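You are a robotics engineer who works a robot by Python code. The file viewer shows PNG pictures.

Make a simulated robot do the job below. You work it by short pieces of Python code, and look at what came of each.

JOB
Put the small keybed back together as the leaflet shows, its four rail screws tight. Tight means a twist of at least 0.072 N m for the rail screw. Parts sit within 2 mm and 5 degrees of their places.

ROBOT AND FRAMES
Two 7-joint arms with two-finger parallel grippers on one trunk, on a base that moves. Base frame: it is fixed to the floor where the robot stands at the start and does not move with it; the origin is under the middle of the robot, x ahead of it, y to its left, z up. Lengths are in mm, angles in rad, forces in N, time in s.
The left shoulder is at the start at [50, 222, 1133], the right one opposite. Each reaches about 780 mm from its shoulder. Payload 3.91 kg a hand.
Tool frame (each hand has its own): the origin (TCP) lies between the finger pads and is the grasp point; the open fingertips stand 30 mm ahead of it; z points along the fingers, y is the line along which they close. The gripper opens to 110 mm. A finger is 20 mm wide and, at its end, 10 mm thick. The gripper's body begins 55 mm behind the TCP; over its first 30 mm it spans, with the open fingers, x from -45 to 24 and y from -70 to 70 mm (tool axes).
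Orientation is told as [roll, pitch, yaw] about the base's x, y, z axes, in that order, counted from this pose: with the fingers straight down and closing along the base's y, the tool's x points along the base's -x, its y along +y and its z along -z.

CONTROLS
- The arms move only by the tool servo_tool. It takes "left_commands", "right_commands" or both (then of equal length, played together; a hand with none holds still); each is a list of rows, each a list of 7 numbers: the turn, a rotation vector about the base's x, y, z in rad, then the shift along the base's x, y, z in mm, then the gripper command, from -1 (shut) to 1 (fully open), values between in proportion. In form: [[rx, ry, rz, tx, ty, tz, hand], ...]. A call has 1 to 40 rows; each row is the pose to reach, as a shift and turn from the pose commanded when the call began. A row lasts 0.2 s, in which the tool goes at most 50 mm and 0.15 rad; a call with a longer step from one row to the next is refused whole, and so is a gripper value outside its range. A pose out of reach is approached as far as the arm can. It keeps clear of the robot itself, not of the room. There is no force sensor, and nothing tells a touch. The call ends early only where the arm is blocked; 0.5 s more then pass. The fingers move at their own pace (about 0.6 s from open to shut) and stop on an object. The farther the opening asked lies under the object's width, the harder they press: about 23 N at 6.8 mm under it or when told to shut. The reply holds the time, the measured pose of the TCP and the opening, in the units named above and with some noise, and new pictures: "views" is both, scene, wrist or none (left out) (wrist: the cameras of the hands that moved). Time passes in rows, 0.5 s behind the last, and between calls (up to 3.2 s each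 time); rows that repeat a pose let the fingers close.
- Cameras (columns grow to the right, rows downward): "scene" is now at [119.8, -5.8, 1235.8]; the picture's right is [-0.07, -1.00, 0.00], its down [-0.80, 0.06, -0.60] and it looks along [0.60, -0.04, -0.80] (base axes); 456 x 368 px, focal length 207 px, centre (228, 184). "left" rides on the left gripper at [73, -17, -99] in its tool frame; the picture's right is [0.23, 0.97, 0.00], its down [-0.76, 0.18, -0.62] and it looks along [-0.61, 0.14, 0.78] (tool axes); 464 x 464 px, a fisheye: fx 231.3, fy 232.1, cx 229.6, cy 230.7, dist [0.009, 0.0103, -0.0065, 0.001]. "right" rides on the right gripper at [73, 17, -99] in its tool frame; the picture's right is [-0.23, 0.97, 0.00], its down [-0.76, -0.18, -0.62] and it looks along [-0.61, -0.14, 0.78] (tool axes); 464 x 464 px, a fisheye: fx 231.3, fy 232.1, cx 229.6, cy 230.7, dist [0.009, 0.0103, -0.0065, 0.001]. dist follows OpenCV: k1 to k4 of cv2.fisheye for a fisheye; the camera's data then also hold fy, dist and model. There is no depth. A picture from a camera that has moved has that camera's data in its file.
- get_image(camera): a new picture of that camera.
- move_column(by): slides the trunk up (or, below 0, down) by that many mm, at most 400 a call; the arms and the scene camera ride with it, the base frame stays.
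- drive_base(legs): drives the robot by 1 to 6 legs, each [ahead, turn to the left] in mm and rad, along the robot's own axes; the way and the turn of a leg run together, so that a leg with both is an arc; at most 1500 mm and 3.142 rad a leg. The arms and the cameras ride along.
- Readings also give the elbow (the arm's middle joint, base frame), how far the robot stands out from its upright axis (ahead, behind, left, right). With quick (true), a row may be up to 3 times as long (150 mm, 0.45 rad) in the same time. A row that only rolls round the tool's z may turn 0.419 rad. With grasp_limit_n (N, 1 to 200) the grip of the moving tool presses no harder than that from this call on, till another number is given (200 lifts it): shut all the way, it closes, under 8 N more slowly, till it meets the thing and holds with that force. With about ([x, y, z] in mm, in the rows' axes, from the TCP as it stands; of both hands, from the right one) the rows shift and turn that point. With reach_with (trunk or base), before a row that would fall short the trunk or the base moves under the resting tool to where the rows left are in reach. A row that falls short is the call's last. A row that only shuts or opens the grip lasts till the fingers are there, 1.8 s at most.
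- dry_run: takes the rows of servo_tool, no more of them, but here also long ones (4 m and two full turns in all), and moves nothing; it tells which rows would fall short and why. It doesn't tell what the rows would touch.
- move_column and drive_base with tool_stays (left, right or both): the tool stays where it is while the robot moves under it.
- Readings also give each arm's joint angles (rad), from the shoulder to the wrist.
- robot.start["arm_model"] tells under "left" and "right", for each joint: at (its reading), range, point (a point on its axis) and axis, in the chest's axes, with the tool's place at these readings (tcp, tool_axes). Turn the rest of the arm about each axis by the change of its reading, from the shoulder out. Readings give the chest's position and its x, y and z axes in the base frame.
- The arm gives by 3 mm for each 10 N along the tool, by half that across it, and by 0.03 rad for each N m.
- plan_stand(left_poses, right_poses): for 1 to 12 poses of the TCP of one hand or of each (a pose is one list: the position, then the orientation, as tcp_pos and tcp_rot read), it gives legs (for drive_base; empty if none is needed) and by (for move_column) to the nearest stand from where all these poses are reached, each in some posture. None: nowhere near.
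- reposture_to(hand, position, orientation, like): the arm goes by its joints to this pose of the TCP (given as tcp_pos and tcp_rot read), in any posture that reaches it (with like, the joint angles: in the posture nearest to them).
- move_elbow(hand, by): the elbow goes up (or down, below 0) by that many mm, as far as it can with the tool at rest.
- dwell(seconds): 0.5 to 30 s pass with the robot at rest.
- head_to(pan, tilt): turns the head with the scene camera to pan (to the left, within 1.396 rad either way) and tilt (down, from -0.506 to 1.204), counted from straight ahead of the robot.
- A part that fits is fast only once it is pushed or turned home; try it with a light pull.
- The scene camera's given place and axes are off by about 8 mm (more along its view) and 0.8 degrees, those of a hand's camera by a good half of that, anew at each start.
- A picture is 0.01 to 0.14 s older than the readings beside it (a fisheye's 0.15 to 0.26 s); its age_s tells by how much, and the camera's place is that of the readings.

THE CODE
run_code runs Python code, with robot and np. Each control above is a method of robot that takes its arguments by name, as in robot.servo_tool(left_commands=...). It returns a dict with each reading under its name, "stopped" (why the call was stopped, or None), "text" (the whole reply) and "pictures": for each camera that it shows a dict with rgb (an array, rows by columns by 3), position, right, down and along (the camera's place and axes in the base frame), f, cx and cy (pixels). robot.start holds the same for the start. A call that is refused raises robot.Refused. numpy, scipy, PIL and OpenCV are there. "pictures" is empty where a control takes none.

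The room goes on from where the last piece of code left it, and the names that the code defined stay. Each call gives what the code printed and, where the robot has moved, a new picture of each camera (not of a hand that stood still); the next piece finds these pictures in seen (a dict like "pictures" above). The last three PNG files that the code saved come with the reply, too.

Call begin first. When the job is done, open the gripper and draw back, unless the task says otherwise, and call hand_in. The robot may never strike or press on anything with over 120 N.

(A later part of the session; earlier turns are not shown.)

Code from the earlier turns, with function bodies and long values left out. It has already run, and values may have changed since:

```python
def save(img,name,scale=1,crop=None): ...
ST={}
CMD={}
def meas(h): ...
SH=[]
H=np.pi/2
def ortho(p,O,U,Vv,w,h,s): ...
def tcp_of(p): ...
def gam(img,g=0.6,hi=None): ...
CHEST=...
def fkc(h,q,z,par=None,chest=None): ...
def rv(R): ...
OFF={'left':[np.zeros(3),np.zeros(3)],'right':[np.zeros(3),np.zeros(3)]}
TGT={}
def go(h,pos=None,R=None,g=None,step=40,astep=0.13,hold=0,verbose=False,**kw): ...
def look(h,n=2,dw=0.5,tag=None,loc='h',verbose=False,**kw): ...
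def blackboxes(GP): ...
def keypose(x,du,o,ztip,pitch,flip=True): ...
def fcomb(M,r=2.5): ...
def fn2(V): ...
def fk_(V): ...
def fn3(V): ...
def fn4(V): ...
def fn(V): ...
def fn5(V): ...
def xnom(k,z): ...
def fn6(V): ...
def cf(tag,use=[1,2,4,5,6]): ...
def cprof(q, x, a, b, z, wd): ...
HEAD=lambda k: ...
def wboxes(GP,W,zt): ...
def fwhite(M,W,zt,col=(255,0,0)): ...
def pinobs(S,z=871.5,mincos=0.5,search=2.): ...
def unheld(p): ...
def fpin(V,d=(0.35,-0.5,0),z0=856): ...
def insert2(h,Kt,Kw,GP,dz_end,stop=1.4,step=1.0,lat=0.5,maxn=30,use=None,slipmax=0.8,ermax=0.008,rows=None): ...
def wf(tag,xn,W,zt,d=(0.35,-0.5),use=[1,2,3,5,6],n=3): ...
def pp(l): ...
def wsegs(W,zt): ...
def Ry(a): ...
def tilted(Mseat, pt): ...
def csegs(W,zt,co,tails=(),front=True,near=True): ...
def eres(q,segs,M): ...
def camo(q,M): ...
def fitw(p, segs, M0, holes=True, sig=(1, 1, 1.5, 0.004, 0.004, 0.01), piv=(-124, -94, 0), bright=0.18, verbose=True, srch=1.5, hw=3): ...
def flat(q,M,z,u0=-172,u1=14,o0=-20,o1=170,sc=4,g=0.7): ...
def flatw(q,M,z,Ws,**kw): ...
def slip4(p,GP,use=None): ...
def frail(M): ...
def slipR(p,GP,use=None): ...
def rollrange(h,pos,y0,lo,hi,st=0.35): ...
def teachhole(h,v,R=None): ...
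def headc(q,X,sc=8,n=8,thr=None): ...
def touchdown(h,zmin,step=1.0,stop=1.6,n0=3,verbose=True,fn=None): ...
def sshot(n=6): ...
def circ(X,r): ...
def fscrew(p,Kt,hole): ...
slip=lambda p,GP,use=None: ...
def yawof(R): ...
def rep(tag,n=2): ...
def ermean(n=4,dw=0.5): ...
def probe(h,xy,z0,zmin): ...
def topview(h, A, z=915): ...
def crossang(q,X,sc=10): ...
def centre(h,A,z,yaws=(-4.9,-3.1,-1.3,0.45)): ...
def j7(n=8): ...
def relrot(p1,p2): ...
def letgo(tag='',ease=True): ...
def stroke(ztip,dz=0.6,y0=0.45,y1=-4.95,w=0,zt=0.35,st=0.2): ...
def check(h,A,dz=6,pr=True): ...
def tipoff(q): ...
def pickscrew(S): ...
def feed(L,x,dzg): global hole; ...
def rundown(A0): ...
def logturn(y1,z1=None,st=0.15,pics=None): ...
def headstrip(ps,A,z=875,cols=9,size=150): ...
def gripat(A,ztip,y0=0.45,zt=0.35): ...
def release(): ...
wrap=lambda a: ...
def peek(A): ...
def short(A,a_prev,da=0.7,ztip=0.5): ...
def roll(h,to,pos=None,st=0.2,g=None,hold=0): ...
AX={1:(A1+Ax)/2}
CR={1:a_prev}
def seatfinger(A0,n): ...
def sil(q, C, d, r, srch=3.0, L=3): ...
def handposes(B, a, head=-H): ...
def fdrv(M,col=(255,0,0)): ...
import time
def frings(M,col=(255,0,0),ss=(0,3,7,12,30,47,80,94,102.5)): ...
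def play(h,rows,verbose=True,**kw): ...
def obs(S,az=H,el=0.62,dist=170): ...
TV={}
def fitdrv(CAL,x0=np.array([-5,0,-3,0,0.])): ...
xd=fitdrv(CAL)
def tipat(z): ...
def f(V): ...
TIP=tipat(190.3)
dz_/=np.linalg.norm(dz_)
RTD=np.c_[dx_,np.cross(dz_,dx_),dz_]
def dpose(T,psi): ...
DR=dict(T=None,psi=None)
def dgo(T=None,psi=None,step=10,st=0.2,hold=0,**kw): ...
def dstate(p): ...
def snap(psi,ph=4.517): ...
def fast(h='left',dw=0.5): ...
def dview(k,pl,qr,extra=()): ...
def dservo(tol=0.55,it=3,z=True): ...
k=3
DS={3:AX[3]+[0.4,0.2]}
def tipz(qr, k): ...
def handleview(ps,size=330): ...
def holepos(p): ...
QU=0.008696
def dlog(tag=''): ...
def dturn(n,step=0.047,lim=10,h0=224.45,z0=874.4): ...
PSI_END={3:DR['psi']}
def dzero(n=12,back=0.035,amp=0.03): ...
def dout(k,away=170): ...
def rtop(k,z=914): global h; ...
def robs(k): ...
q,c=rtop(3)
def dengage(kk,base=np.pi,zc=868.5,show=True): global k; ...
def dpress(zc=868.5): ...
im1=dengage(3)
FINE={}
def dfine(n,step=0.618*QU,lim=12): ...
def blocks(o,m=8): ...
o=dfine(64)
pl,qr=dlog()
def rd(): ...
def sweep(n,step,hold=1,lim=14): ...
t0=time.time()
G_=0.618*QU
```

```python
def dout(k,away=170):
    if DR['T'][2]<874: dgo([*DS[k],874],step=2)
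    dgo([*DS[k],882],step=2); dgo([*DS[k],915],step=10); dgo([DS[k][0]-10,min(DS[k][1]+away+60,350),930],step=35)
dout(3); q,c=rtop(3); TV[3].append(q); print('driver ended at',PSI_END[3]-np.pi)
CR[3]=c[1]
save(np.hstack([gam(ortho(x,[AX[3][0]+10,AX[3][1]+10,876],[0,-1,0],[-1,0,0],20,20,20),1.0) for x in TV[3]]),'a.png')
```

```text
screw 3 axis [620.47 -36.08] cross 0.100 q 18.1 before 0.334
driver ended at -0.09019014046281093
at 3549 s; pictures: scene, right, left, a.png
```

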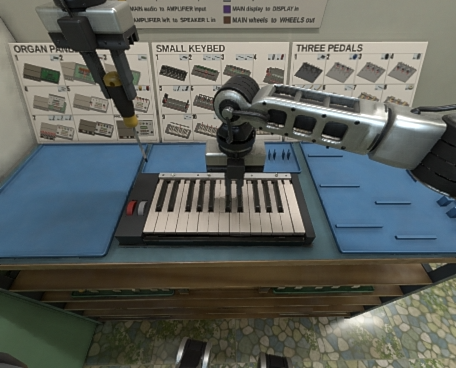

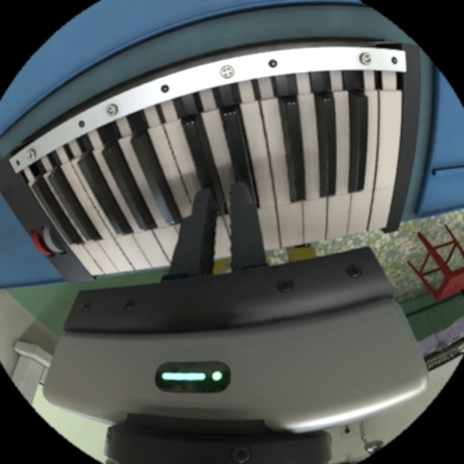

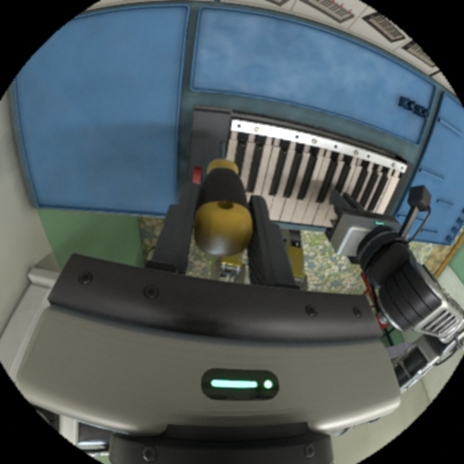

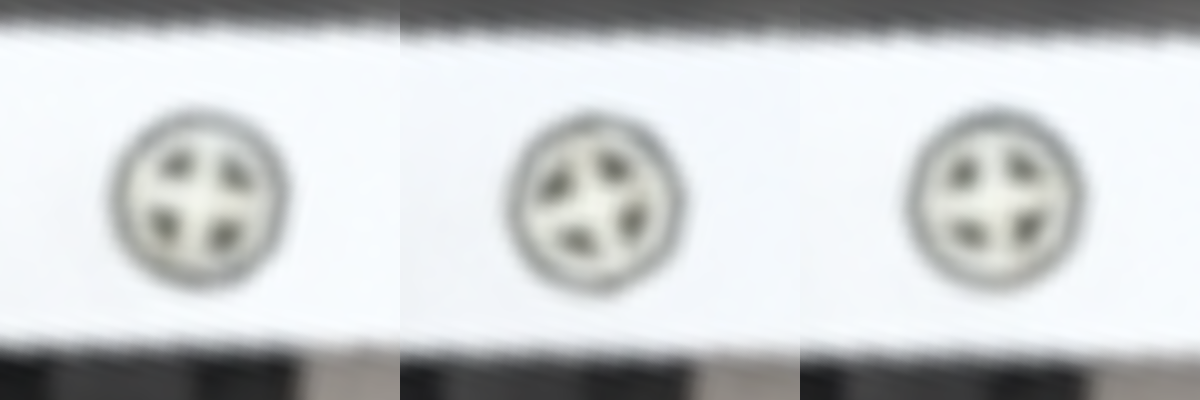

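```python
TURN={3:1.29}
robs(3); im1=dengage(3,base=3*H); pl,qr=dpress(); save(np.vstack([im1,dview(k,pl,qr)]),'a.png')
SW={3:[]}
SW[3].append(sweep(13,-1.618*QU))
for i in range(3):
    SW[3].append(sweep(13,-1.618*QU)); pl,qr=dlog()
    if SW[3][-1][:,1:3].mean()>7.5: break
```

```text
tip [620.11 -35.53 885.86] err [-0.47  0.65 -0.14] [-0.9  2.1 -4.1]
  tip [620.61 -36.77 878.58] err [ 0.03 -0.59  0.08] [-0.4  0.6 -3.5]
 psi 4.733 zc 874.0 [621.  -37.2 876.9] lag 2.9 seen 875.7 [-0.7  1.  -2.5] 32.2 hole 2.33 mid 222.95
 psi 4.733 zc 872.0 [621.2 -37.2 876.8] lag 4.8 seen 875.8 [-0.4 -0.4 -2.5] 32.2 hole 2.36 mid 223.01
 psi 4.733 zc 870.0 [621.4 -37.4 876.4] lag 6.4 seen 876.1 [-0.7 -1.7 -2.3] 32.2 hole 2.37 mid 223.01
 psi 4.733 zc 868.5 [621.3 -37.3 876.3] lag 7.8 seen 876.1 [-0.2 -2.7 -2.2] 32.2 hole 2.36 mid 223.01
psi 4.719->4.550 give 2.76 / 2.29 [6 3 2 3 0 4 3 3 0 5 2 0 6] tilt [-1.3 -2.8] tip [621.5 -37.7 876.2] w 32.20
psi 4.536->4.367 give 0.22 / 0.65 [ 1  1  0 -3 -3  4  1 -1  5  0 -3  3 -1] tilt [-1.  -4.4] tip [621.7 -37.7 876.1] w 32.20
 psi 4.367 zc 868.5 [622.  -37.8 876.4] lag 7.9 seen 875.8 [-1.4 -6.6 -0.6] 32.2 hole 2.54 mid 222.92
psi 4.353->4.184 give -0.44 / -0.02 [-2 -2 -2  1  0  0  2 -2  0 -2  3 -1 -1] tilt [ 6.7 -2.8] tip [621.3 -36.  875.1] w 32.20
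 psi 4.184 zc 868.5 [621.7 -35.9 874. ] lag 5.5 seen 875.7 [ 7.9  0.4 -0.6] 32.2 hole 2.29 mid 222.99
psi 4.170->4.001 give -1.93 / -2.25 [-4 -1  1 -1  0 -5  0 -2 -4 -4 -4  2 -3] tilt [5.9 0.4] tip [620.9 -36.1 874.1] w 32.20
 psi 4.001 zc 868.5 [621.1 -36.  874.1] lag 5.6 seen 875.7 [ 3.1 -0.  -2.2] 32.2 hole 2.33 mid 222.88
at 3604 s; pictures: scene, right, left, a.png
```

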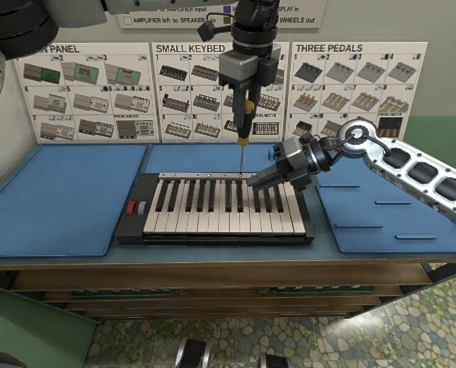

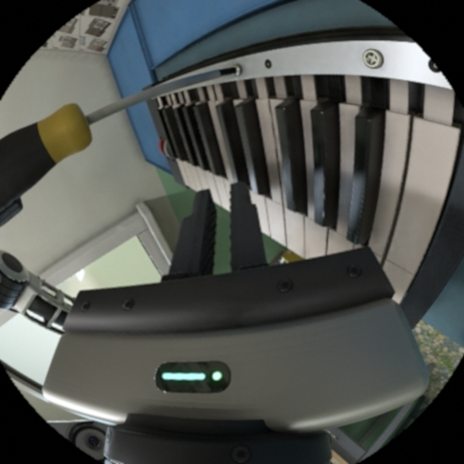

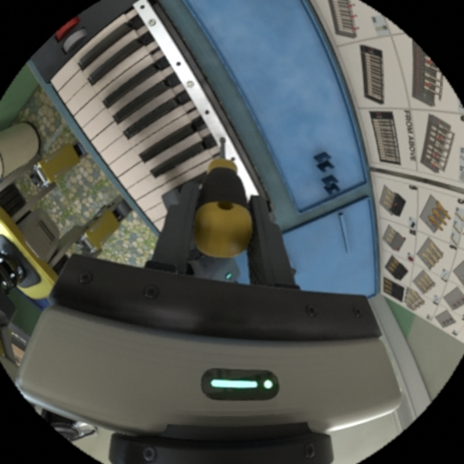

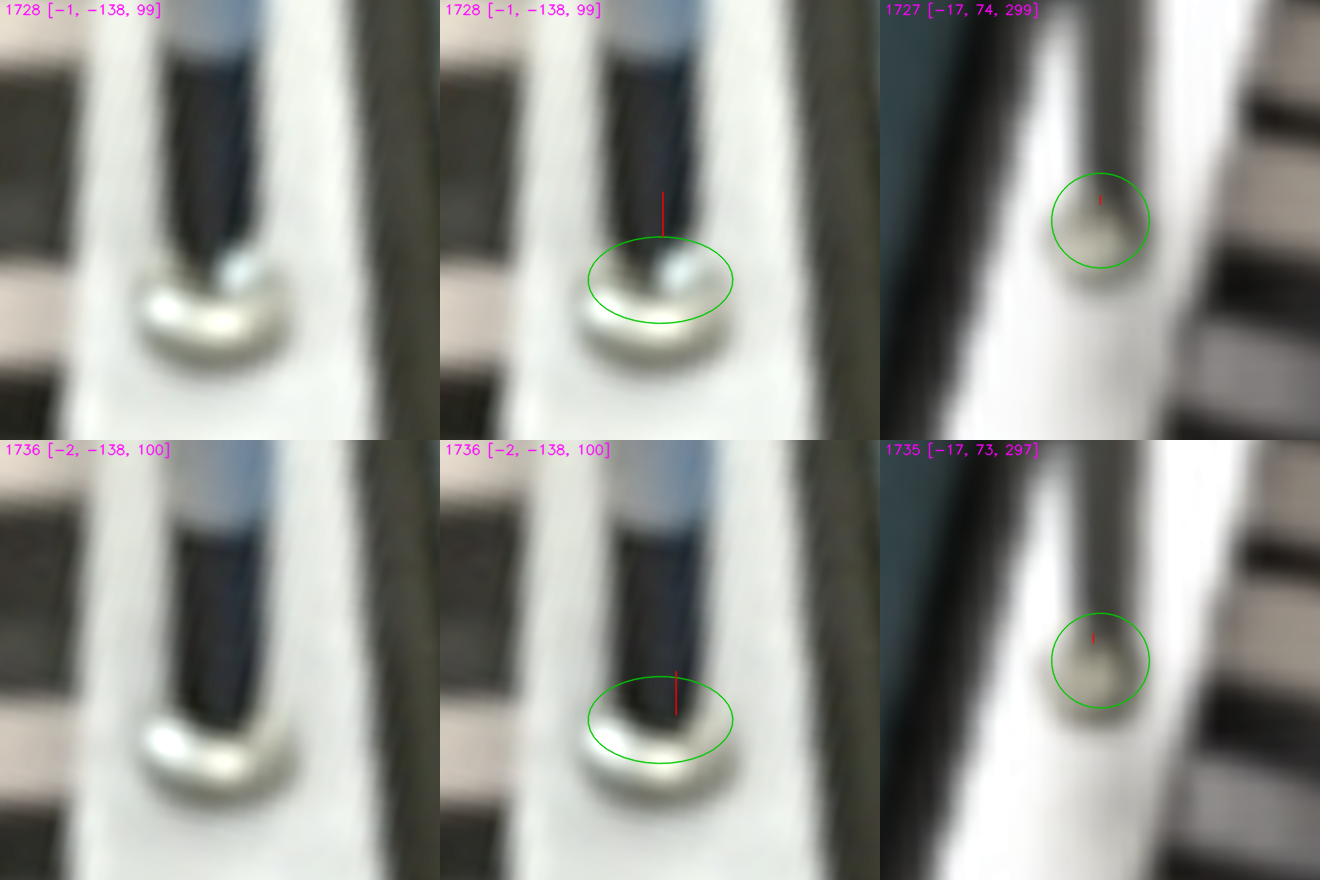

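```python
pl=look('left',n=4); qr=look('right',n=5,dw=0); im=dview(k,pl,qr); PSI_END[3]=DR['psi']
dgo([*DS[3],874],step=2); dgo([*DS[3],881],step=2); pl=look('left',n=4); qr=look('right',n=5,dw=0); im2=dview(k,pl,qr); print(dstate(pl),tipz(qr,3))
sweep(13,G_); sweep(13,-G_)
dout(3); q,c=rtop(3); TV[3].append(q); print('driver ended at',PSI_END[3]-np.pi)
save(np.vstack([im,im2]),'b.png')
save(np.hstack([gam(ortho(x,[AX[3][0]+10,AX[3][1]+10,876],[0,-1,0],[-1,0,0],20,20,16),1.0) for x in TV[3]]),'a.png')
```

```text
(array([621.91, -38.65, 881.74]), array([ 1.28, -1.79,  0.74]), array([-3.55, -0.28, -2.6 ])) 882.0929245229146
psi 4.006->4.071 give -4.06 / -3.70 [-8 -4  0 -5 -2 -7 -2  0 -5 -2 -7 -5 -5] tilt [-3.7  0. ] tip [621.3 -38.4 881.5] w 32.20
psi 4.065->4.001 give -1.86 / -1.99 [-4  1 -5  5  0 -5  0 -2 -7 -2 -4  2 -3] tilt [-3.   1.6] tip [621.3 -38.1 881.7] w 32.20
screw 3 axis [620.07 -36.08] cross 0.160 q 19.1 before 0.100
driver ended at 0.8593587248431103
at 3630 s; pictures: scene, right, left, b.png, a.png
```

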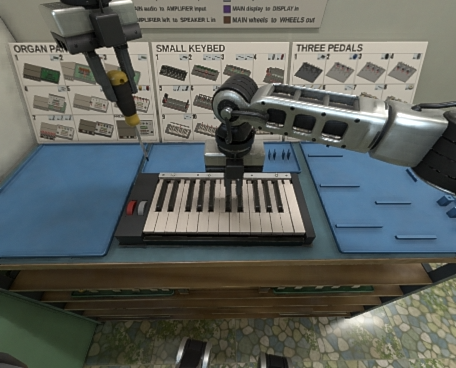

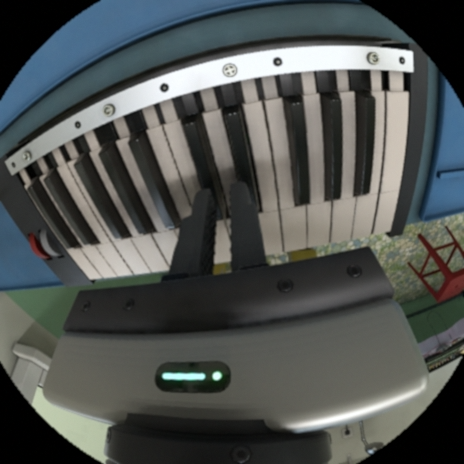

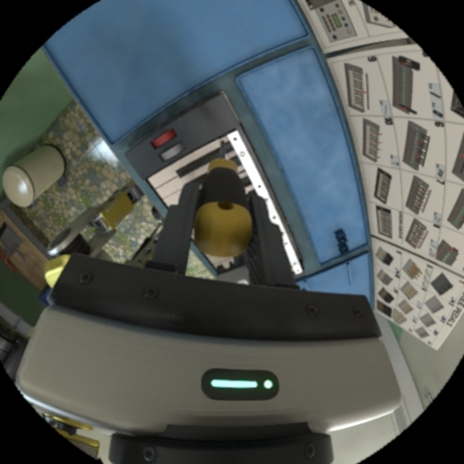

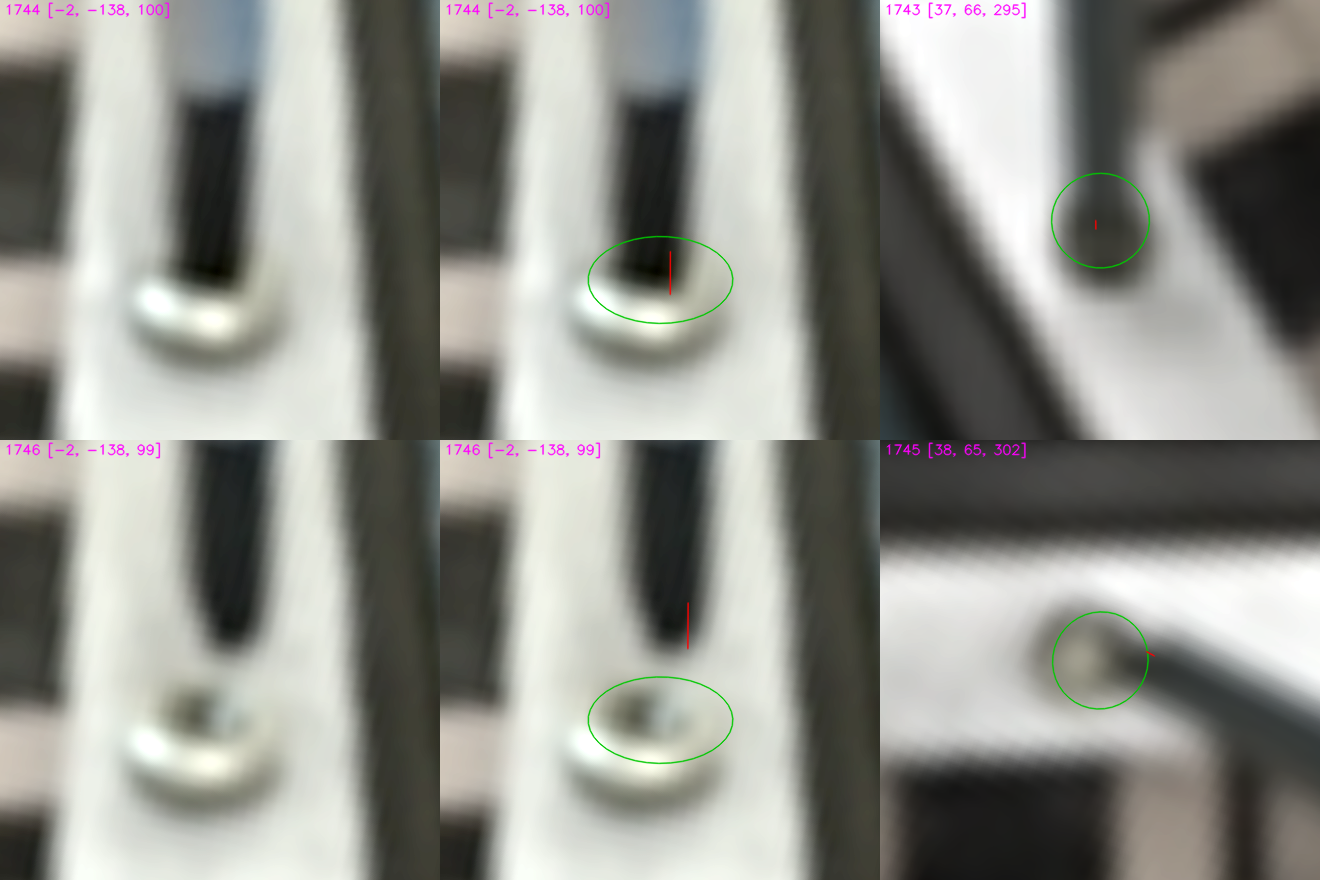

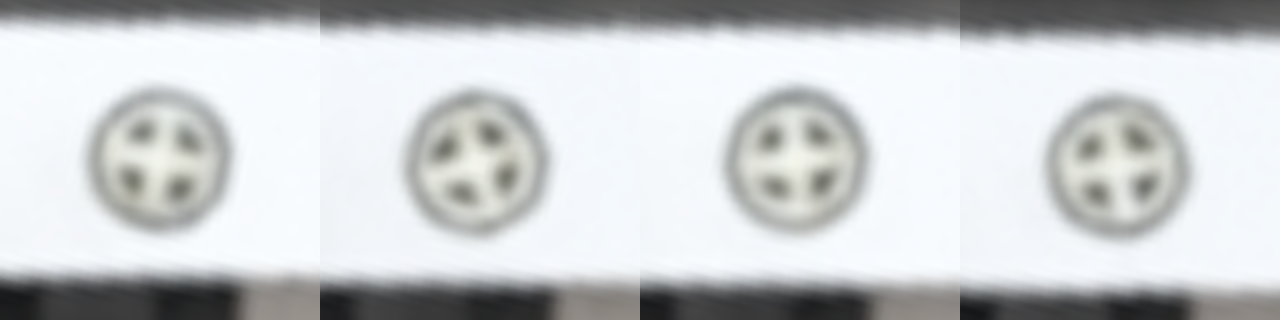

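```python
CR[3]=c[1]
def recal(kk,ps=(4.7,3.9,3.14,2.35,1.57)):
    global xd,TIP,dz_,RTD,k
    k=kk; C=[]
    dgo([*DR['T'][:2],max(DR['T'][2],900)],step=8); dgo([*DS[k],900],step=35)
    for a in (ps if abs(DR['psi']-ps[0])<abs(DR['psi']-ps[-1]) else ps[::-1]):
        dgo(psi=a,st=0.25); pl=look('left',n=1,dw=0.6); qr=look('right',n=3,dw=0); C.append((a,pl,qr))
    xd=fitdrv(C,xd); TIP=tipat(190.3); dz_=tipat(190)-tipat(0); dz_/=np.linalg.norm(dz_); dx_=np.cross([0,1,0],dz_); dx_/=np.linalg.norm(dx_); RTD=np.c_[dx_,np.cross(dz_,dx_),dz_]
    dgo(); print('TIP',TIP,'dir',dz_.round(3)*1000); return C
def resync():
    # make my record of the commanded pose agree with where the free arm is
    p=look('left',n=1,dw=0.6); t,R=tcp_of(p); CMD['left']=(t,R); OFF['left']=[np.zeros(3),np.zeros(3)]; dgo()
def tprobe(n=6,back=3,fwd=3):
    H_=[]; a=lambda:(lambda r:(r[0][2]+r[1][2])/2)(rd()); e0=a()
    for i in range(n):
        dgo(psi=DR['psi']+back*QU,st=0.03,hold=1); e1=a(); dgo(psi=DR['psi']-fwd*QU,st=0.05,hold=1); e2=a(); H_+=[e0-e1,e2-e1]; e0=e2
    H_=np.array(H_); print('  probe at psi %.2f: play %.2f median %.2f'%(DR['psi'],H_.mean(),np.median(H_)),H_.round(1),'tip',rd()[2].round(1),'tilt',rd()[0][:2].round(1)); return H_
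robs(3); resync(); C=recal(3)
dgo(psi=4.7,st=0.25); dgo(psi=4.6); tprobe(); dgo(psi=4.3); tprobe()
```

```text
[-6.22 -0.28 -3.51 -0.14 -0.58] 0.11 30
[-6.18 -0.31 -3.48 -0.14 -0.59] 0.12 30
[-6.22 -0.29 -3.51 -0.14 -0.57] 0.11 30
TIP [ -6.57  -0.31 190.3 ] dir [-34.  -2. 999.]
  probe at psi 4.60: play -0.62 median -1.17 [-0.   2.4 -1.7 -1.1 -1.3  0.2 -0.2 -1.2  0.8 -1.4 -2.4 -1.3] tip [621.3 -35.7 898.6] tilt [2.1 0.6]
  probe at psi 4.30: play -0.96 median -0.68 [-0.3 -0.2 -2.5 -3.  -2.7 -1.7 -1.2  0.7  0.8 -0.1 -0.6 -0.7] tip [620.9 -34.5 897.8] tilt [3.6 0.5]
at 3664 s; pictures: scene, right, left
```

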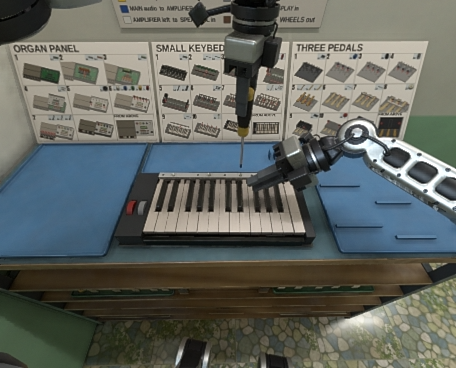

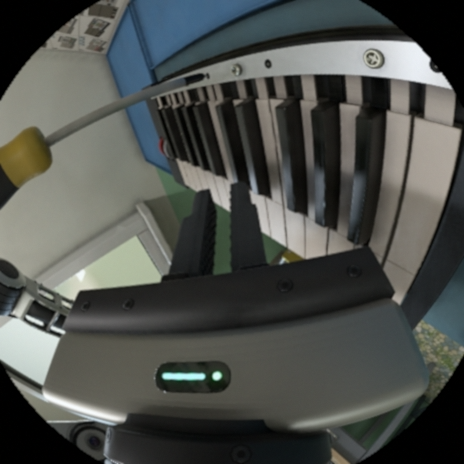

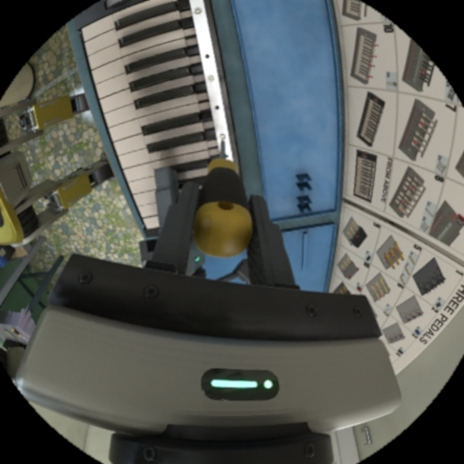

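```python
def dseat(kk,base=3*H,tries=4):
    global k
    k=kk; psi=base+CR[k]-0.06
    if np.linalg.norm(DR['T'][:2]-DS[k])>3:
        dgo([*DR['T'][:2],max(DR['T'][2],915)],psi=psi,st=0.25); dgo([*DS[k],915],step=35)
    dgo([*DS[k],max(DR['T'][2],884)],step=4); dgo([*DS[k],886],psi=psi,step=8); dservo(); dgo([*DS[k],878],step=2); dservo(tol=0.5,it=4)
    for i in range(tries):
        dgo([*DS[k],875.5],step=1); dgo([*DS[k],872],step=1); pl,qr=dlog('try %d'%i); T_=dstate(pl)[0]
        if T_[2]<874.3: return pl,qr
        dgo([*DS[k],878],step=2); OFF['left'][0][:2]-=0.8*(T_[:2]-DS[k]); dgo()
    raise RuntimeError('not seated')
DS[3]=AX[3]+[0.2,0.2]
pl,qr=dseat(3); dgo([*DS[k],869],step=1); pl,qr=dlog(); save(dview(k,pl,qr),'a.png')
PS0=DR['psi']; tprobe()
dgo(psi=DR['psi']-0.3,st=0.03); pl,qr=dlog(); tprobe(); pl,qr=dlog()
```

```text
Traceback (most recent call last):
  File "code258", line 13, in <module>
    pl,qr=dseat(3); dgo([*DS[k],869],step=1); pl,qr=dlog(); save(dview(k,pl,qr),'a.png')
          ~~~~~^^^
  File "code258", line 6, in dseat
    dgo([*DS[k],max(DR['T'][2],884)],step=4); dgo([*DS[k],886],psi=psi,step=8); dservo(); dgo([*DS[k],878],step=2); dservo(tol=0.5,it=4)
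                                              ~~~^^^^^^^^^^^^^^^^^^^^^^^^^^^^^
  File "code241", line 10, in dgo
    r=play('left',rows+[rows[-1]]*hold,False,**kw); DR['T']=T; DR['psi']=psi; TGT['left']=(P_,R_)
  File "code232", line 5, in play
    r=upd(robot.servo_tool(**{h+'_commands':enc(h,ch)},**kw))
          ~~~~~~~~~~~~~~~~^^^^^^^^^^^^^^^^^^^^^^^^^^^^^^^^^^
Refused: row 1 steps farther than a row can; nothing moved
at 3664 s; pictures: scene
```

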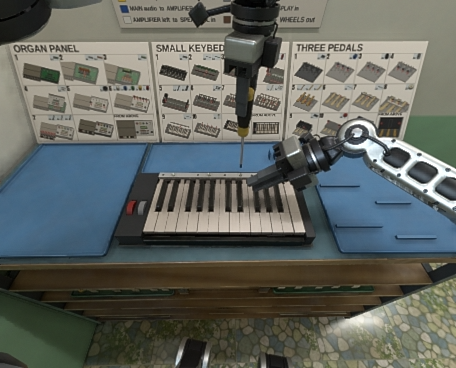

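```python
_dgo=dgo
def dgo(T=None,psi=None,step=10,st=0.13,hold=0,**kw): return _dgo(T,psi,step,min(st,0.14),hold,**kw)
pl,qr=dseat(3); dgo([*DS[k],869],step=1); pl,qr=dlog(); save(dview(k,pl,qr),'a.png')
PS0=DR['psi']; tprobe()
dgo(psi=DR['psi']-0.3,st=0.03); pl,qr=dlog(); tprobe(); pl,qr=dlog()
```

```text
tip [620.63 -36.11 886.79] err [-0.04 -0.02  0.79] [ 5.3  2.3 -2.1]
  tip [620.74 -36.51 878.72] err [ 0.06 -0.42  0.72] [ 5.   1.5 -2.8]
try 0 psi 4.813 zc 872.0 [620.9 -35.4 873.1] lag 1.1 seen 874.3 [ 6.4  1.3 -1.5] 31.9 hole 2.47 mid 222.94
 psi 4.813 zc 869.0 [620.9 -35.8 872.7] lag 3.7 seen 874.3 [ 5.5 -0.2 -1.7] 31.9 hole 2.49 mid 222.99
  probe at psi 4.81: play 4.60 median 3.52 [ 0.2  1.8  0.8  1.7  0.3  1.3  7.1 10.6 11.1  7.9  5.2  7.2] tip [620.6 -35.9 873. ] tilt [6.  0.5]
 psi 4.513 zc 869.0 [620.3 -35.9 873.3] lag 4.3 seen 874.8 [6.1 0.8 3. ] 31.9 hole 2.54 mid 222.93
  probe at psi 4.51: play 5.42 median 6.15 [ 8.3  8.3  7.3  4.2 -1.7  2.9  6.1  6.2  6.8  2.7  5.6  8.2] tip [620.3 -35.9 872.8] tilt [ 7.1 -0.5]
 psi 4.513 zc 869.0 [620.5 -35.8 873.3] lag 4.3 seen 874.7 [6.9 0.7 2.2] 31.9 hole 2.61 mid 222.99
at 3690 s; pictures: scene, left, a.png
```

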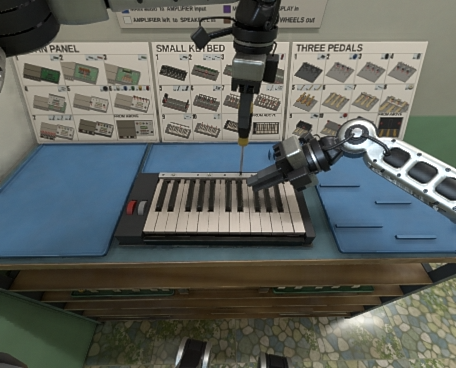

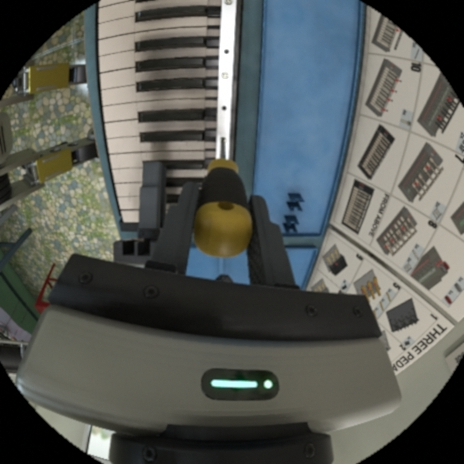

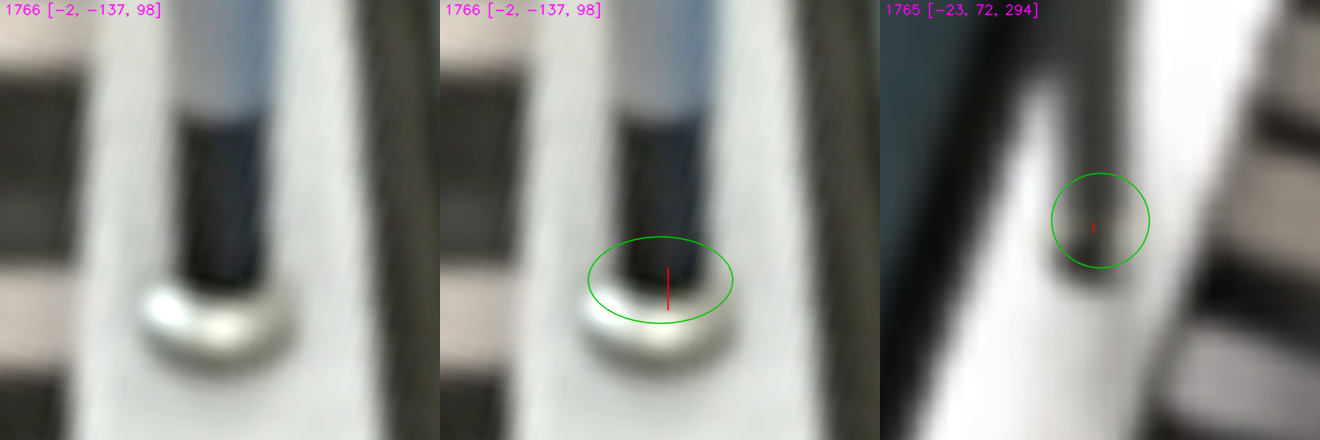

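```python
def gv(o): return o[:,1:3].mean()
A=sweep(13,-G_); A2=sweep(13,-G_); B=sweep(8,G_); A3=sweep(8,-G_); A4=sweep(13,-G_); pl,qr=dlog()
print('cw %.2f ccw %.2f'%(np.mean([gv(A),gv(A2),gv(A4)]),gv(B)))
```

```text
psi 4.507->4.443 give 3.59 / 4.05 [-1  4  4  3  1  7  1  2  8  5  6  3  4] tilt [ 5.9 -2.3] tip [620.8 -36.1 873. ] w 31.90
psi 4.437->4.373 give 4.61 / 5.63 [ 4  7  6 10  3  5  6  5  6  3  1 -1  4] tilt [ 5.  -0.2] tip [621.1 -36.3 873.1] w 31.90
psi 4.378->4.416 give -3.25 / -3.21 [-1 -6 -3  0 -6 -5  1 -5] tilt [5.4 0.1] tip [621.  -36.5 873.4] w 31.86
psi 4.411->4.373 give 1.29 / 1.90 [ 1 -2 -1  3  0  4  4  2] tilt [ 5.3 -2.1] tip [620.8 -36.7 873.5] w 31.80
psi 4.368->4.303 give 3.27 / 3.71 [1 1 4 4 3 3 3 3 3 2 5 5 5] tilt [5.  0.2] tip [620.3 -36.7 873.6] w 31.80
 psi 4.303 zc 869.0 [620.6 -36.1 873.7] lag 4.7 seen 875.3 [ 7.  -0.3  4.9] 31.8 hole 2.56 mid 222.85
cw 4.14 ccw -3.23
at 3720 s; pictures: scene, left
```

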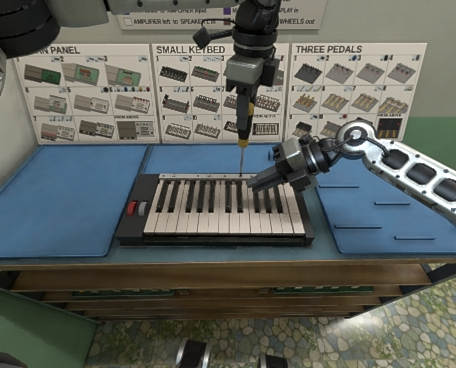

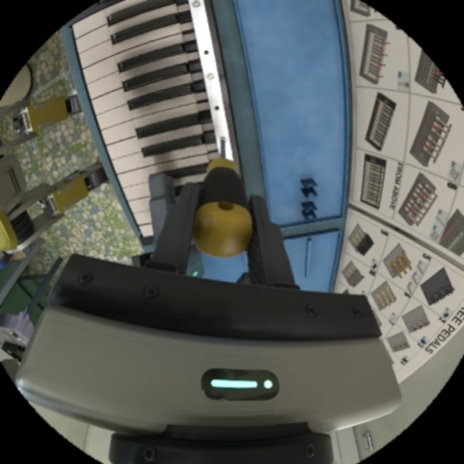

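```python
PSI_END[3]=DR['psi']
dgo([*DS[3],874],step=2); dgo([*DS[3],881],step=2)
Z=[sweep(13,sg*G_) for sg in(1,-1,1,-1)]; print('free cw %.2f ccw %.2f'%((gv(Z[1])+gv(Z[3]))/2,(gv(Z[0])+gv(Z[2]))/2))
dout(3); q,c=rtop(3); TV[3].append(q); print('driver ended at',PSI_END[3]-3*H)
save(np.hstack([gam(ortho(x,[AX[3][0]+8,AX[3][1]+8,876],[0,-1,0],[-1,0,0],16,16,16),1.0) for x in TV[3]]),'a.png')
```

```text
psi 4.309->4.373 give -3.80 / -3.40 [-4 -1 -6 -4  2 -3 -2 -7 -3 -2 -7 -3 -9] tilt [ 6.1 -0.3] tip [620.9 -35.7 881.8] w 31.80
psi 4.368->4.303 give -0.48 / -0.44 [-3  2 -1 -3  2 -2  4 -1 -3  2 -2 -3  2] tilt [5.9 0.3] tip [621.2 -35.6 881.5] w 31.80
psi 4.309->4.373 give -3.06 / -3.33 [-3  0 -5 -3  0 -5 -3 -9 -3  0 -5 -4  1] tilt [5.  1.6] tip [620.7 -35.9 881.7] w 31.80
psi 4.368->4.303 give -1.12 / -0.38 [-3  3 -4 -4  1 -3  2 -2 -5  0 -3  3  1] tilt [5.4 2.3] tip [620.6 -35.8 881.6] w 31.80
free cw -0.61 ccw -3.40
screw 3 axis [620.17 -35.98] cross -0.225 q 20.1 before 0.160
driver ended at -0.40924816791170127
at 3759 s; pictures: scene, right, left, a.png
```

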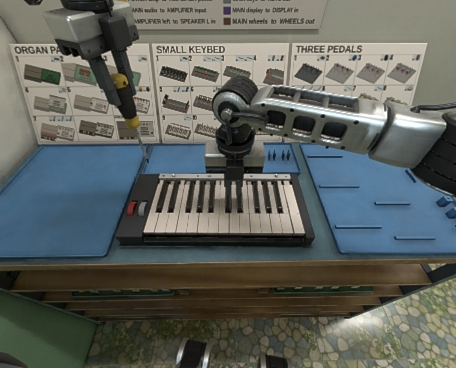

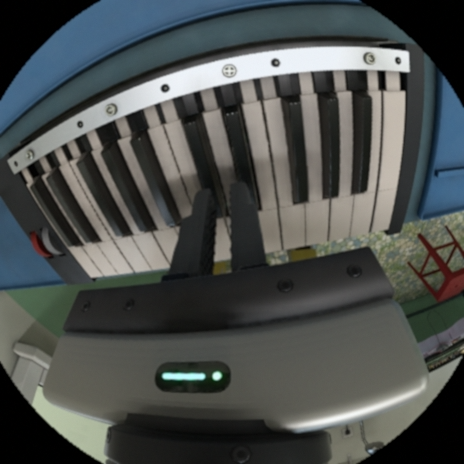

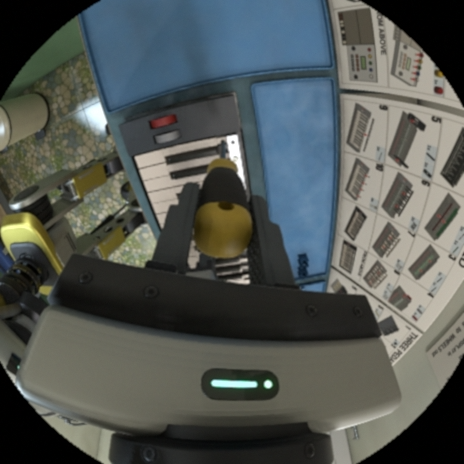

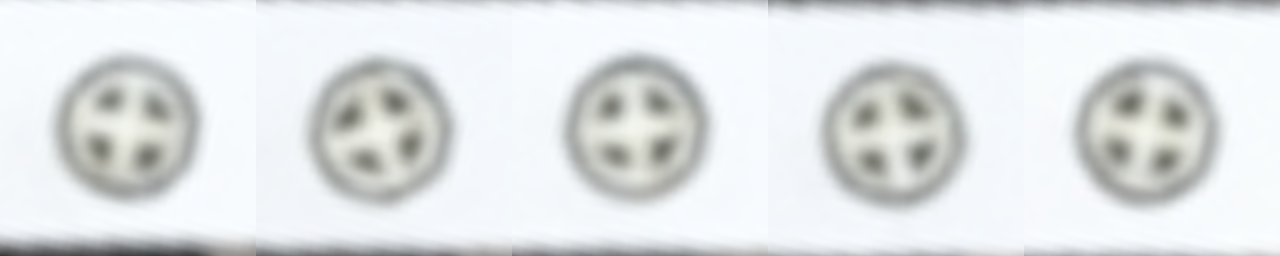

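```python
CR[3]=c[1]; TQ={3:0.158}
def zero(n=2):
    Z=[sweep(13,sg*G_) for sg in(1,-1)*n]; cw=np.mean([gv(z) for z in Z[1::2]]); ccw=np.mean([gv(z) for z in Z[::2]]); print('FREE cw %.2f ccw %.2f'%(cw,ccw)); return cw,ccw
def prep(kk,base=3*H):
    global k
    k=kk; DS.setdefault(k,AX[k]+[0.2,0.2]); psi=base+CR[k]-0.06
    dgo([*DR['T'][:2],max(DR['T'][2],915)],psi=psi); dgo([*DS[k],915],step=35); dgo([*DS[k],886],step=8); dservo()
    z=zero(); pl,qr=dseat(k,base); dgo([*DS[k],868.5],step=1); pl,qr=dlog(); save(dview(k,pl,qr),'a.png'); return z
robs(2); Z0=prep(2); PS0=DR['psi']
```

```text
tip [620.64  48.32 886.75] err [-0.61  0.45  0.75] [ 2.4 -1.4 -4.4]
psi 4.602->4.666 give -2.79 / -2.15 [ 0 -6 -3 -1 -6  1 -5 -3  1 -5 -3 -1 -6] tilt [ 0.6 -0.2] tip [620.8  48.  886.2] w 31.80
psi 4.661->4.596 give -1.25 / -1.01 [-1 -2  3  2 -4  1 -1 -6  0 -4  2  0 -6] tilt [1.  0.3] tip [621.3  47.6 886.1] w 31.75
psi 4.602->4.666 give -2.36 / -2.61 [-1 -7 -2  3 -3 -1 -7 -3  1 -5 -2  1 -4] tilt [1.1 1.3] tip [621.4  47.3 886.1] w 31.70
psi 4.661->4.596 give -1.03 / -0.91 [ 2 -4  1 -2 -4  1  0  3 -1 -4  1 -2 -4] tilt [1.4 2.1] tip [620.9  47.7 885.8] w 31.70
FREE cw -1.05 ccw -2.48
  tip [621.17  47.75 885.45] err [-0.08 -0.12 -0.55] [ 1.9  2.2 -5.3]
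  tip [621.08  47.6  877.97] err [-0.16 -0.28 -0.03] [ 1.4  2.  -4. ]
try 0 psi 4.596 zc 872.0 [621.   47.5 873. ] lag 1.0 seen 874.4 [ 2.   3.8 -5.7] 31.7 hole 2.98 mid 222.93
 psi 4.596 zc 868.5 [621.4  48.2 872.5] lag 4.0 seen 874.5 [ 4.  -1.3 -4.8] 31.7 hole 2.89 mid 222.99
at 3807 s; pictures: scene, right, left, a.png
```

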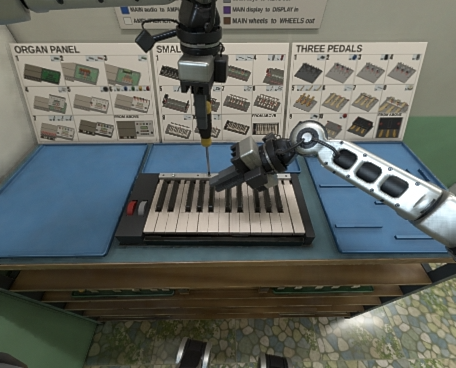

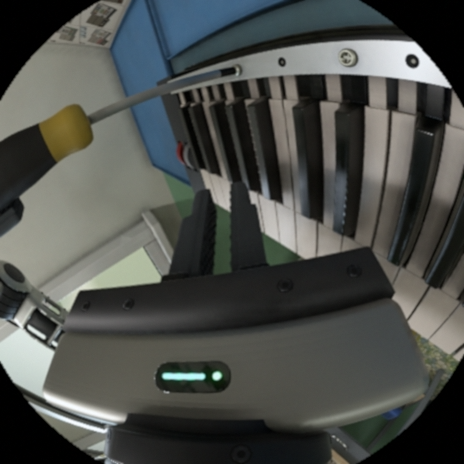

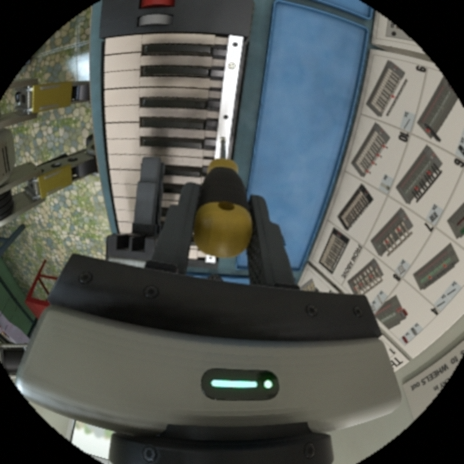

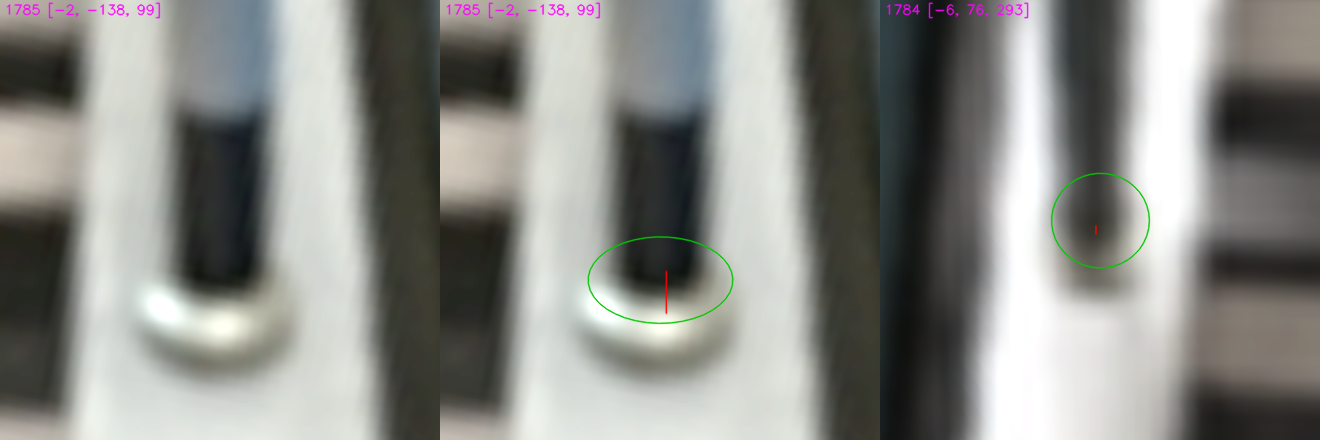

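```python
def tighten(z0,n=9,goal=4.3,z_ref=None):
    S=SW.setdefault(k,[]); zr=z_ref
    for i in range(n):
        o=sweep(13,-1.618*QU); S.append(o); g=gv(o)-z0; zr=o[:,7].mean() if zr is None else zr
        print('    turned %.2f twist %.3f Nm'%(PS0-DR['psi'],g/30))
        if o[-5:,7].mean()>zr+1.3: print('climbing'); break
        if len(S)>1 and (g+gv(S[-2])-z0)/2>goal: break
    return dlog()
pl,qr=tighten(Z0[0],n=8); save(dview(k,pl,qr),'a.png')
```

```text
psi 4.582->4.413 give -0.40 / 0.86 [ 1  0  1 -3  1  1 -2 -2 -3  3 -2 -3  3] tilt [1.3 1.2] tip [621.4  47.9 873.2] w 31.70
    turned 0.18 twist 0.043 Nm
psi 4.399->4.230 give -0.61 / -0.98 [ 0  0 -3 -2  1  0 -5 -1  1  0 -2  1  1] tilt [ 0.5 -0.1] tip [621.4  48.1 873. ] w 31.69
    turned 0.37 twist 0.008 Nm
psi 4.216->4.047 give -1.34 / -0.94 [-2 -2 -2 -3  1 -1  0 -3  1  1  0 -2 -4] tilt [ 4.6 -1.1] tip [621.9  48.2 872.7] w 31.60
    turned 0.55 twist -0.003 Nm
psi 4.033->3.864 give -0.98 / -0.84 [ 2  0 -1  0 -2  3 -1 -5  0 -1 -4 -6  2] tilt [ 2.5 -3.6] tip [622.3  48.3 873. ] w 31.60
    turned 0.73 twist 0.005 Nm
psi 3.850->3.682 give -3.38 / -2.46 [-1 -3 -3 -6 -6 -4 -3 -1 -5 -6 -3 -5  2] tilt [ 3.4 -3.1] tip [622.7  47.9 873.1] w 31.60
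    turned 0.91 twist -0.062 Nm
psi 3.668->3.499 give -1.75 / -2.08 [-1 -1 -6 -1  0 -2 -1  0  1 -2 -3 -4 -3] tilt [ 2.8 -6.5] tip [623.1  48.2 873.1] w 31.60
    turned 1.10 twist -0.029 Nm
psi 3.485->3.316 give -2.26 / -1.59 [-3 -5 -2 -5 -2 -2 -2 -3  0  3 -5 -2  0] tilt [ 0.5 -7.3] tip [622.9  47.5 872.9] w 31.60
    turned 1.28 twist -0.029 Nm
psi 3.302->3.133 give -2.56 / -2.67 [-4 -2 -3 -1 -4 -5 -1  1  0 -3 -1 -4 -5] tilt [-1.9 -7.6] tip [622.5  47.6 872.8] w 31.60
    turned 1.46 twist -0.052 Nm
 psi 3.133 zc 868.5 [623.   47.8 873.1] lag 4.6 seen 874.6 [-4.4 -8.  -6.1] 31.6 hole 3.58 mid 222.98
at 3865 s; pictures: scene, left, a.png
```

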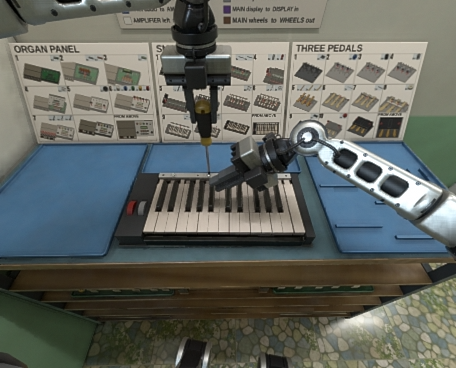

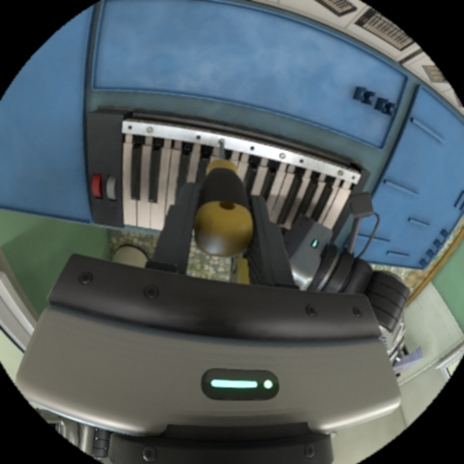

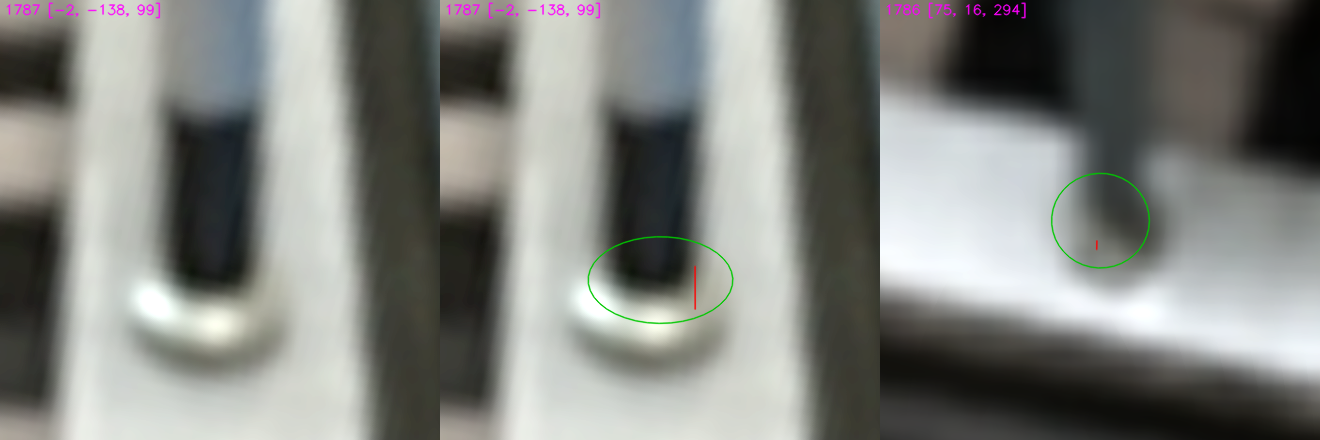

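```python
def diffm():
    A=sweep(13,-G_); B=sweep(13,G_); A3=sweep(13,-G_); A4=sweep(13,-G_)
    d=(gv(A)+gv(A4))/2-gv(B); print('  loaded-back %.2f  -> twist about %.3f Nm'%(d,(d-2.0)/30)); return (d-2.0)/30,(gv(A)+gv(A4))/2
tw,g_=diffm(); pl,qr=dlog()
```

```text
psi 3.127->3.063 give -3.35 / -3.05 [-1 -5 -7 -3  1  0 -5 -3 -8 -3  1 -5 -7] tilt [-3.9 -6.2] tip [623.3  47.4 873.1] w 31.60
stop
psi 3.068->3.111 give -10.94 / -10.53 [-13  -8 -10  -9 -14  -7 -13  -9 -15] tilt [-4.  -7.3] tip [623.8  47.  873.3] w 31.60
psi 3.106->3.041 give -5.51 / -5.03 [-10  -5  -5  -5  -6  -6  -8  -6  -2  -6  -5  -5  -3] tilt [-3.3 -7.4] tip [623.8  46.8 873.2] w 31.52
psi 3.036->2.972 give -4.38 / -3.76 [-1 -7 -4 -5 -4 -8 -2 -6 -4 -5 -4 -3 -5] tilt [-4.9 -8.2] tip [623.5  47.  873.1] w 31.50
  loaded-back 7.10  -> twist about 0.170 Nm
 psi 2.972 zc 868.5 [623.8  47.1 872.9] lag 4.4 seen 874.5 [-3.3 -9.1 -5.2] 31.5 hole 3.63 mid 223.42
at 3892 s; pictures: scene, left
```

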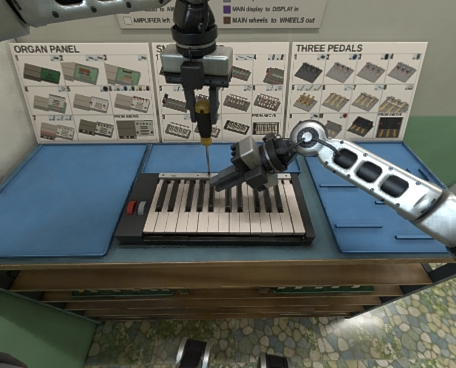

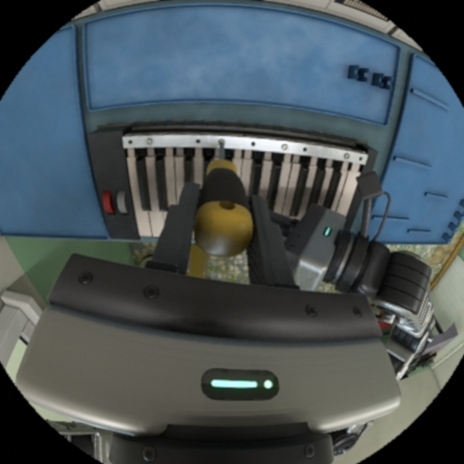

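```python
def finish(kk):
    PSI_END[kk]=DR['psi']; dgo([*DS[kk],874],step=2); dgo([*DS[kk],882],step=2)
    global sweep_lim
    z=zero(); return z
import functools
_sweep=sweep
def sweep(n,step,hold=1,lim=40): return _sweep(n,step,hold,lim)
z=finish(2); print('twist %.3f'%((g_-z[0])/30)); TQ[2]=(g_-z[0])/30
dout(2); q,c=rtop(2); TV[2].append(q); print('driver ended at',PSI_END[2]-np.pi); CR[2]=c[1]
h='right'; q3=topview('right',AX[3],914); print('screw 3',crossang(q3,[*AX[3],876]),CR[3]); go('right',TGT['right'][0]+[0,0,15]); h='left'
save(np.hstack([gam(ortho(x,[AX[kk][0]+8,AX[kk][1]+8,876],[0,-1,0],[-1,0,0],16,16,16),1.0) for kk,x in((2,TV[2][0]),(2,q),(3,TV[3][-1]),(3,q3))]),'a.png')
```

```text
psi 2.977->3.041 give -11.55 / -10.86 [-14 -10 -16 -11  -8 -14 -11  -8 -13  -9 -15 -11 -10] tilt [ 3.1 -4.8] tip [622.5  47.7 882. ] w 31.50
psi 3.036->2.972 give -9.49 / -8.22 [-13  -8 -10 -14  -9  -9  -4  -8 -12  -7  -9 -13  -8] tilt [ 3.  -4.3] tip [622.6  47.8 882.1] w 31.50
psi 2.977->3.041 give -11.20 / -10.24 [-14  -9 -15 -10 -10  -7 -12 -10 -15 -11  -9 -14 -11] tilt [ 0.2 -3.8] tip [622.8  47.3 881.9] w 31.50
psi 3.036->2.972 give -9.21 / -9.60 [-13  -8 -10  -5  -9 -13  -8 -11  -5 -10 -12  -5 -10] tilt [-1.8 -2.8] tip [622.2  46.8 881.7] w 31.50
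FREE cw -9.13 ccw -10.96
twist 0.183
screw 2 axis [620.85  47.87] cross -0.036 q 18.6 before -0.056
driver ended at -0.16997168792880046
screw 3 (array([620.07, -35.98]), np.float64(-0.2148015630462813), np.float64(19.377829072655395)) -0.22463886882836312
at 3937 s; pictures: scene, right, left, a.png
```

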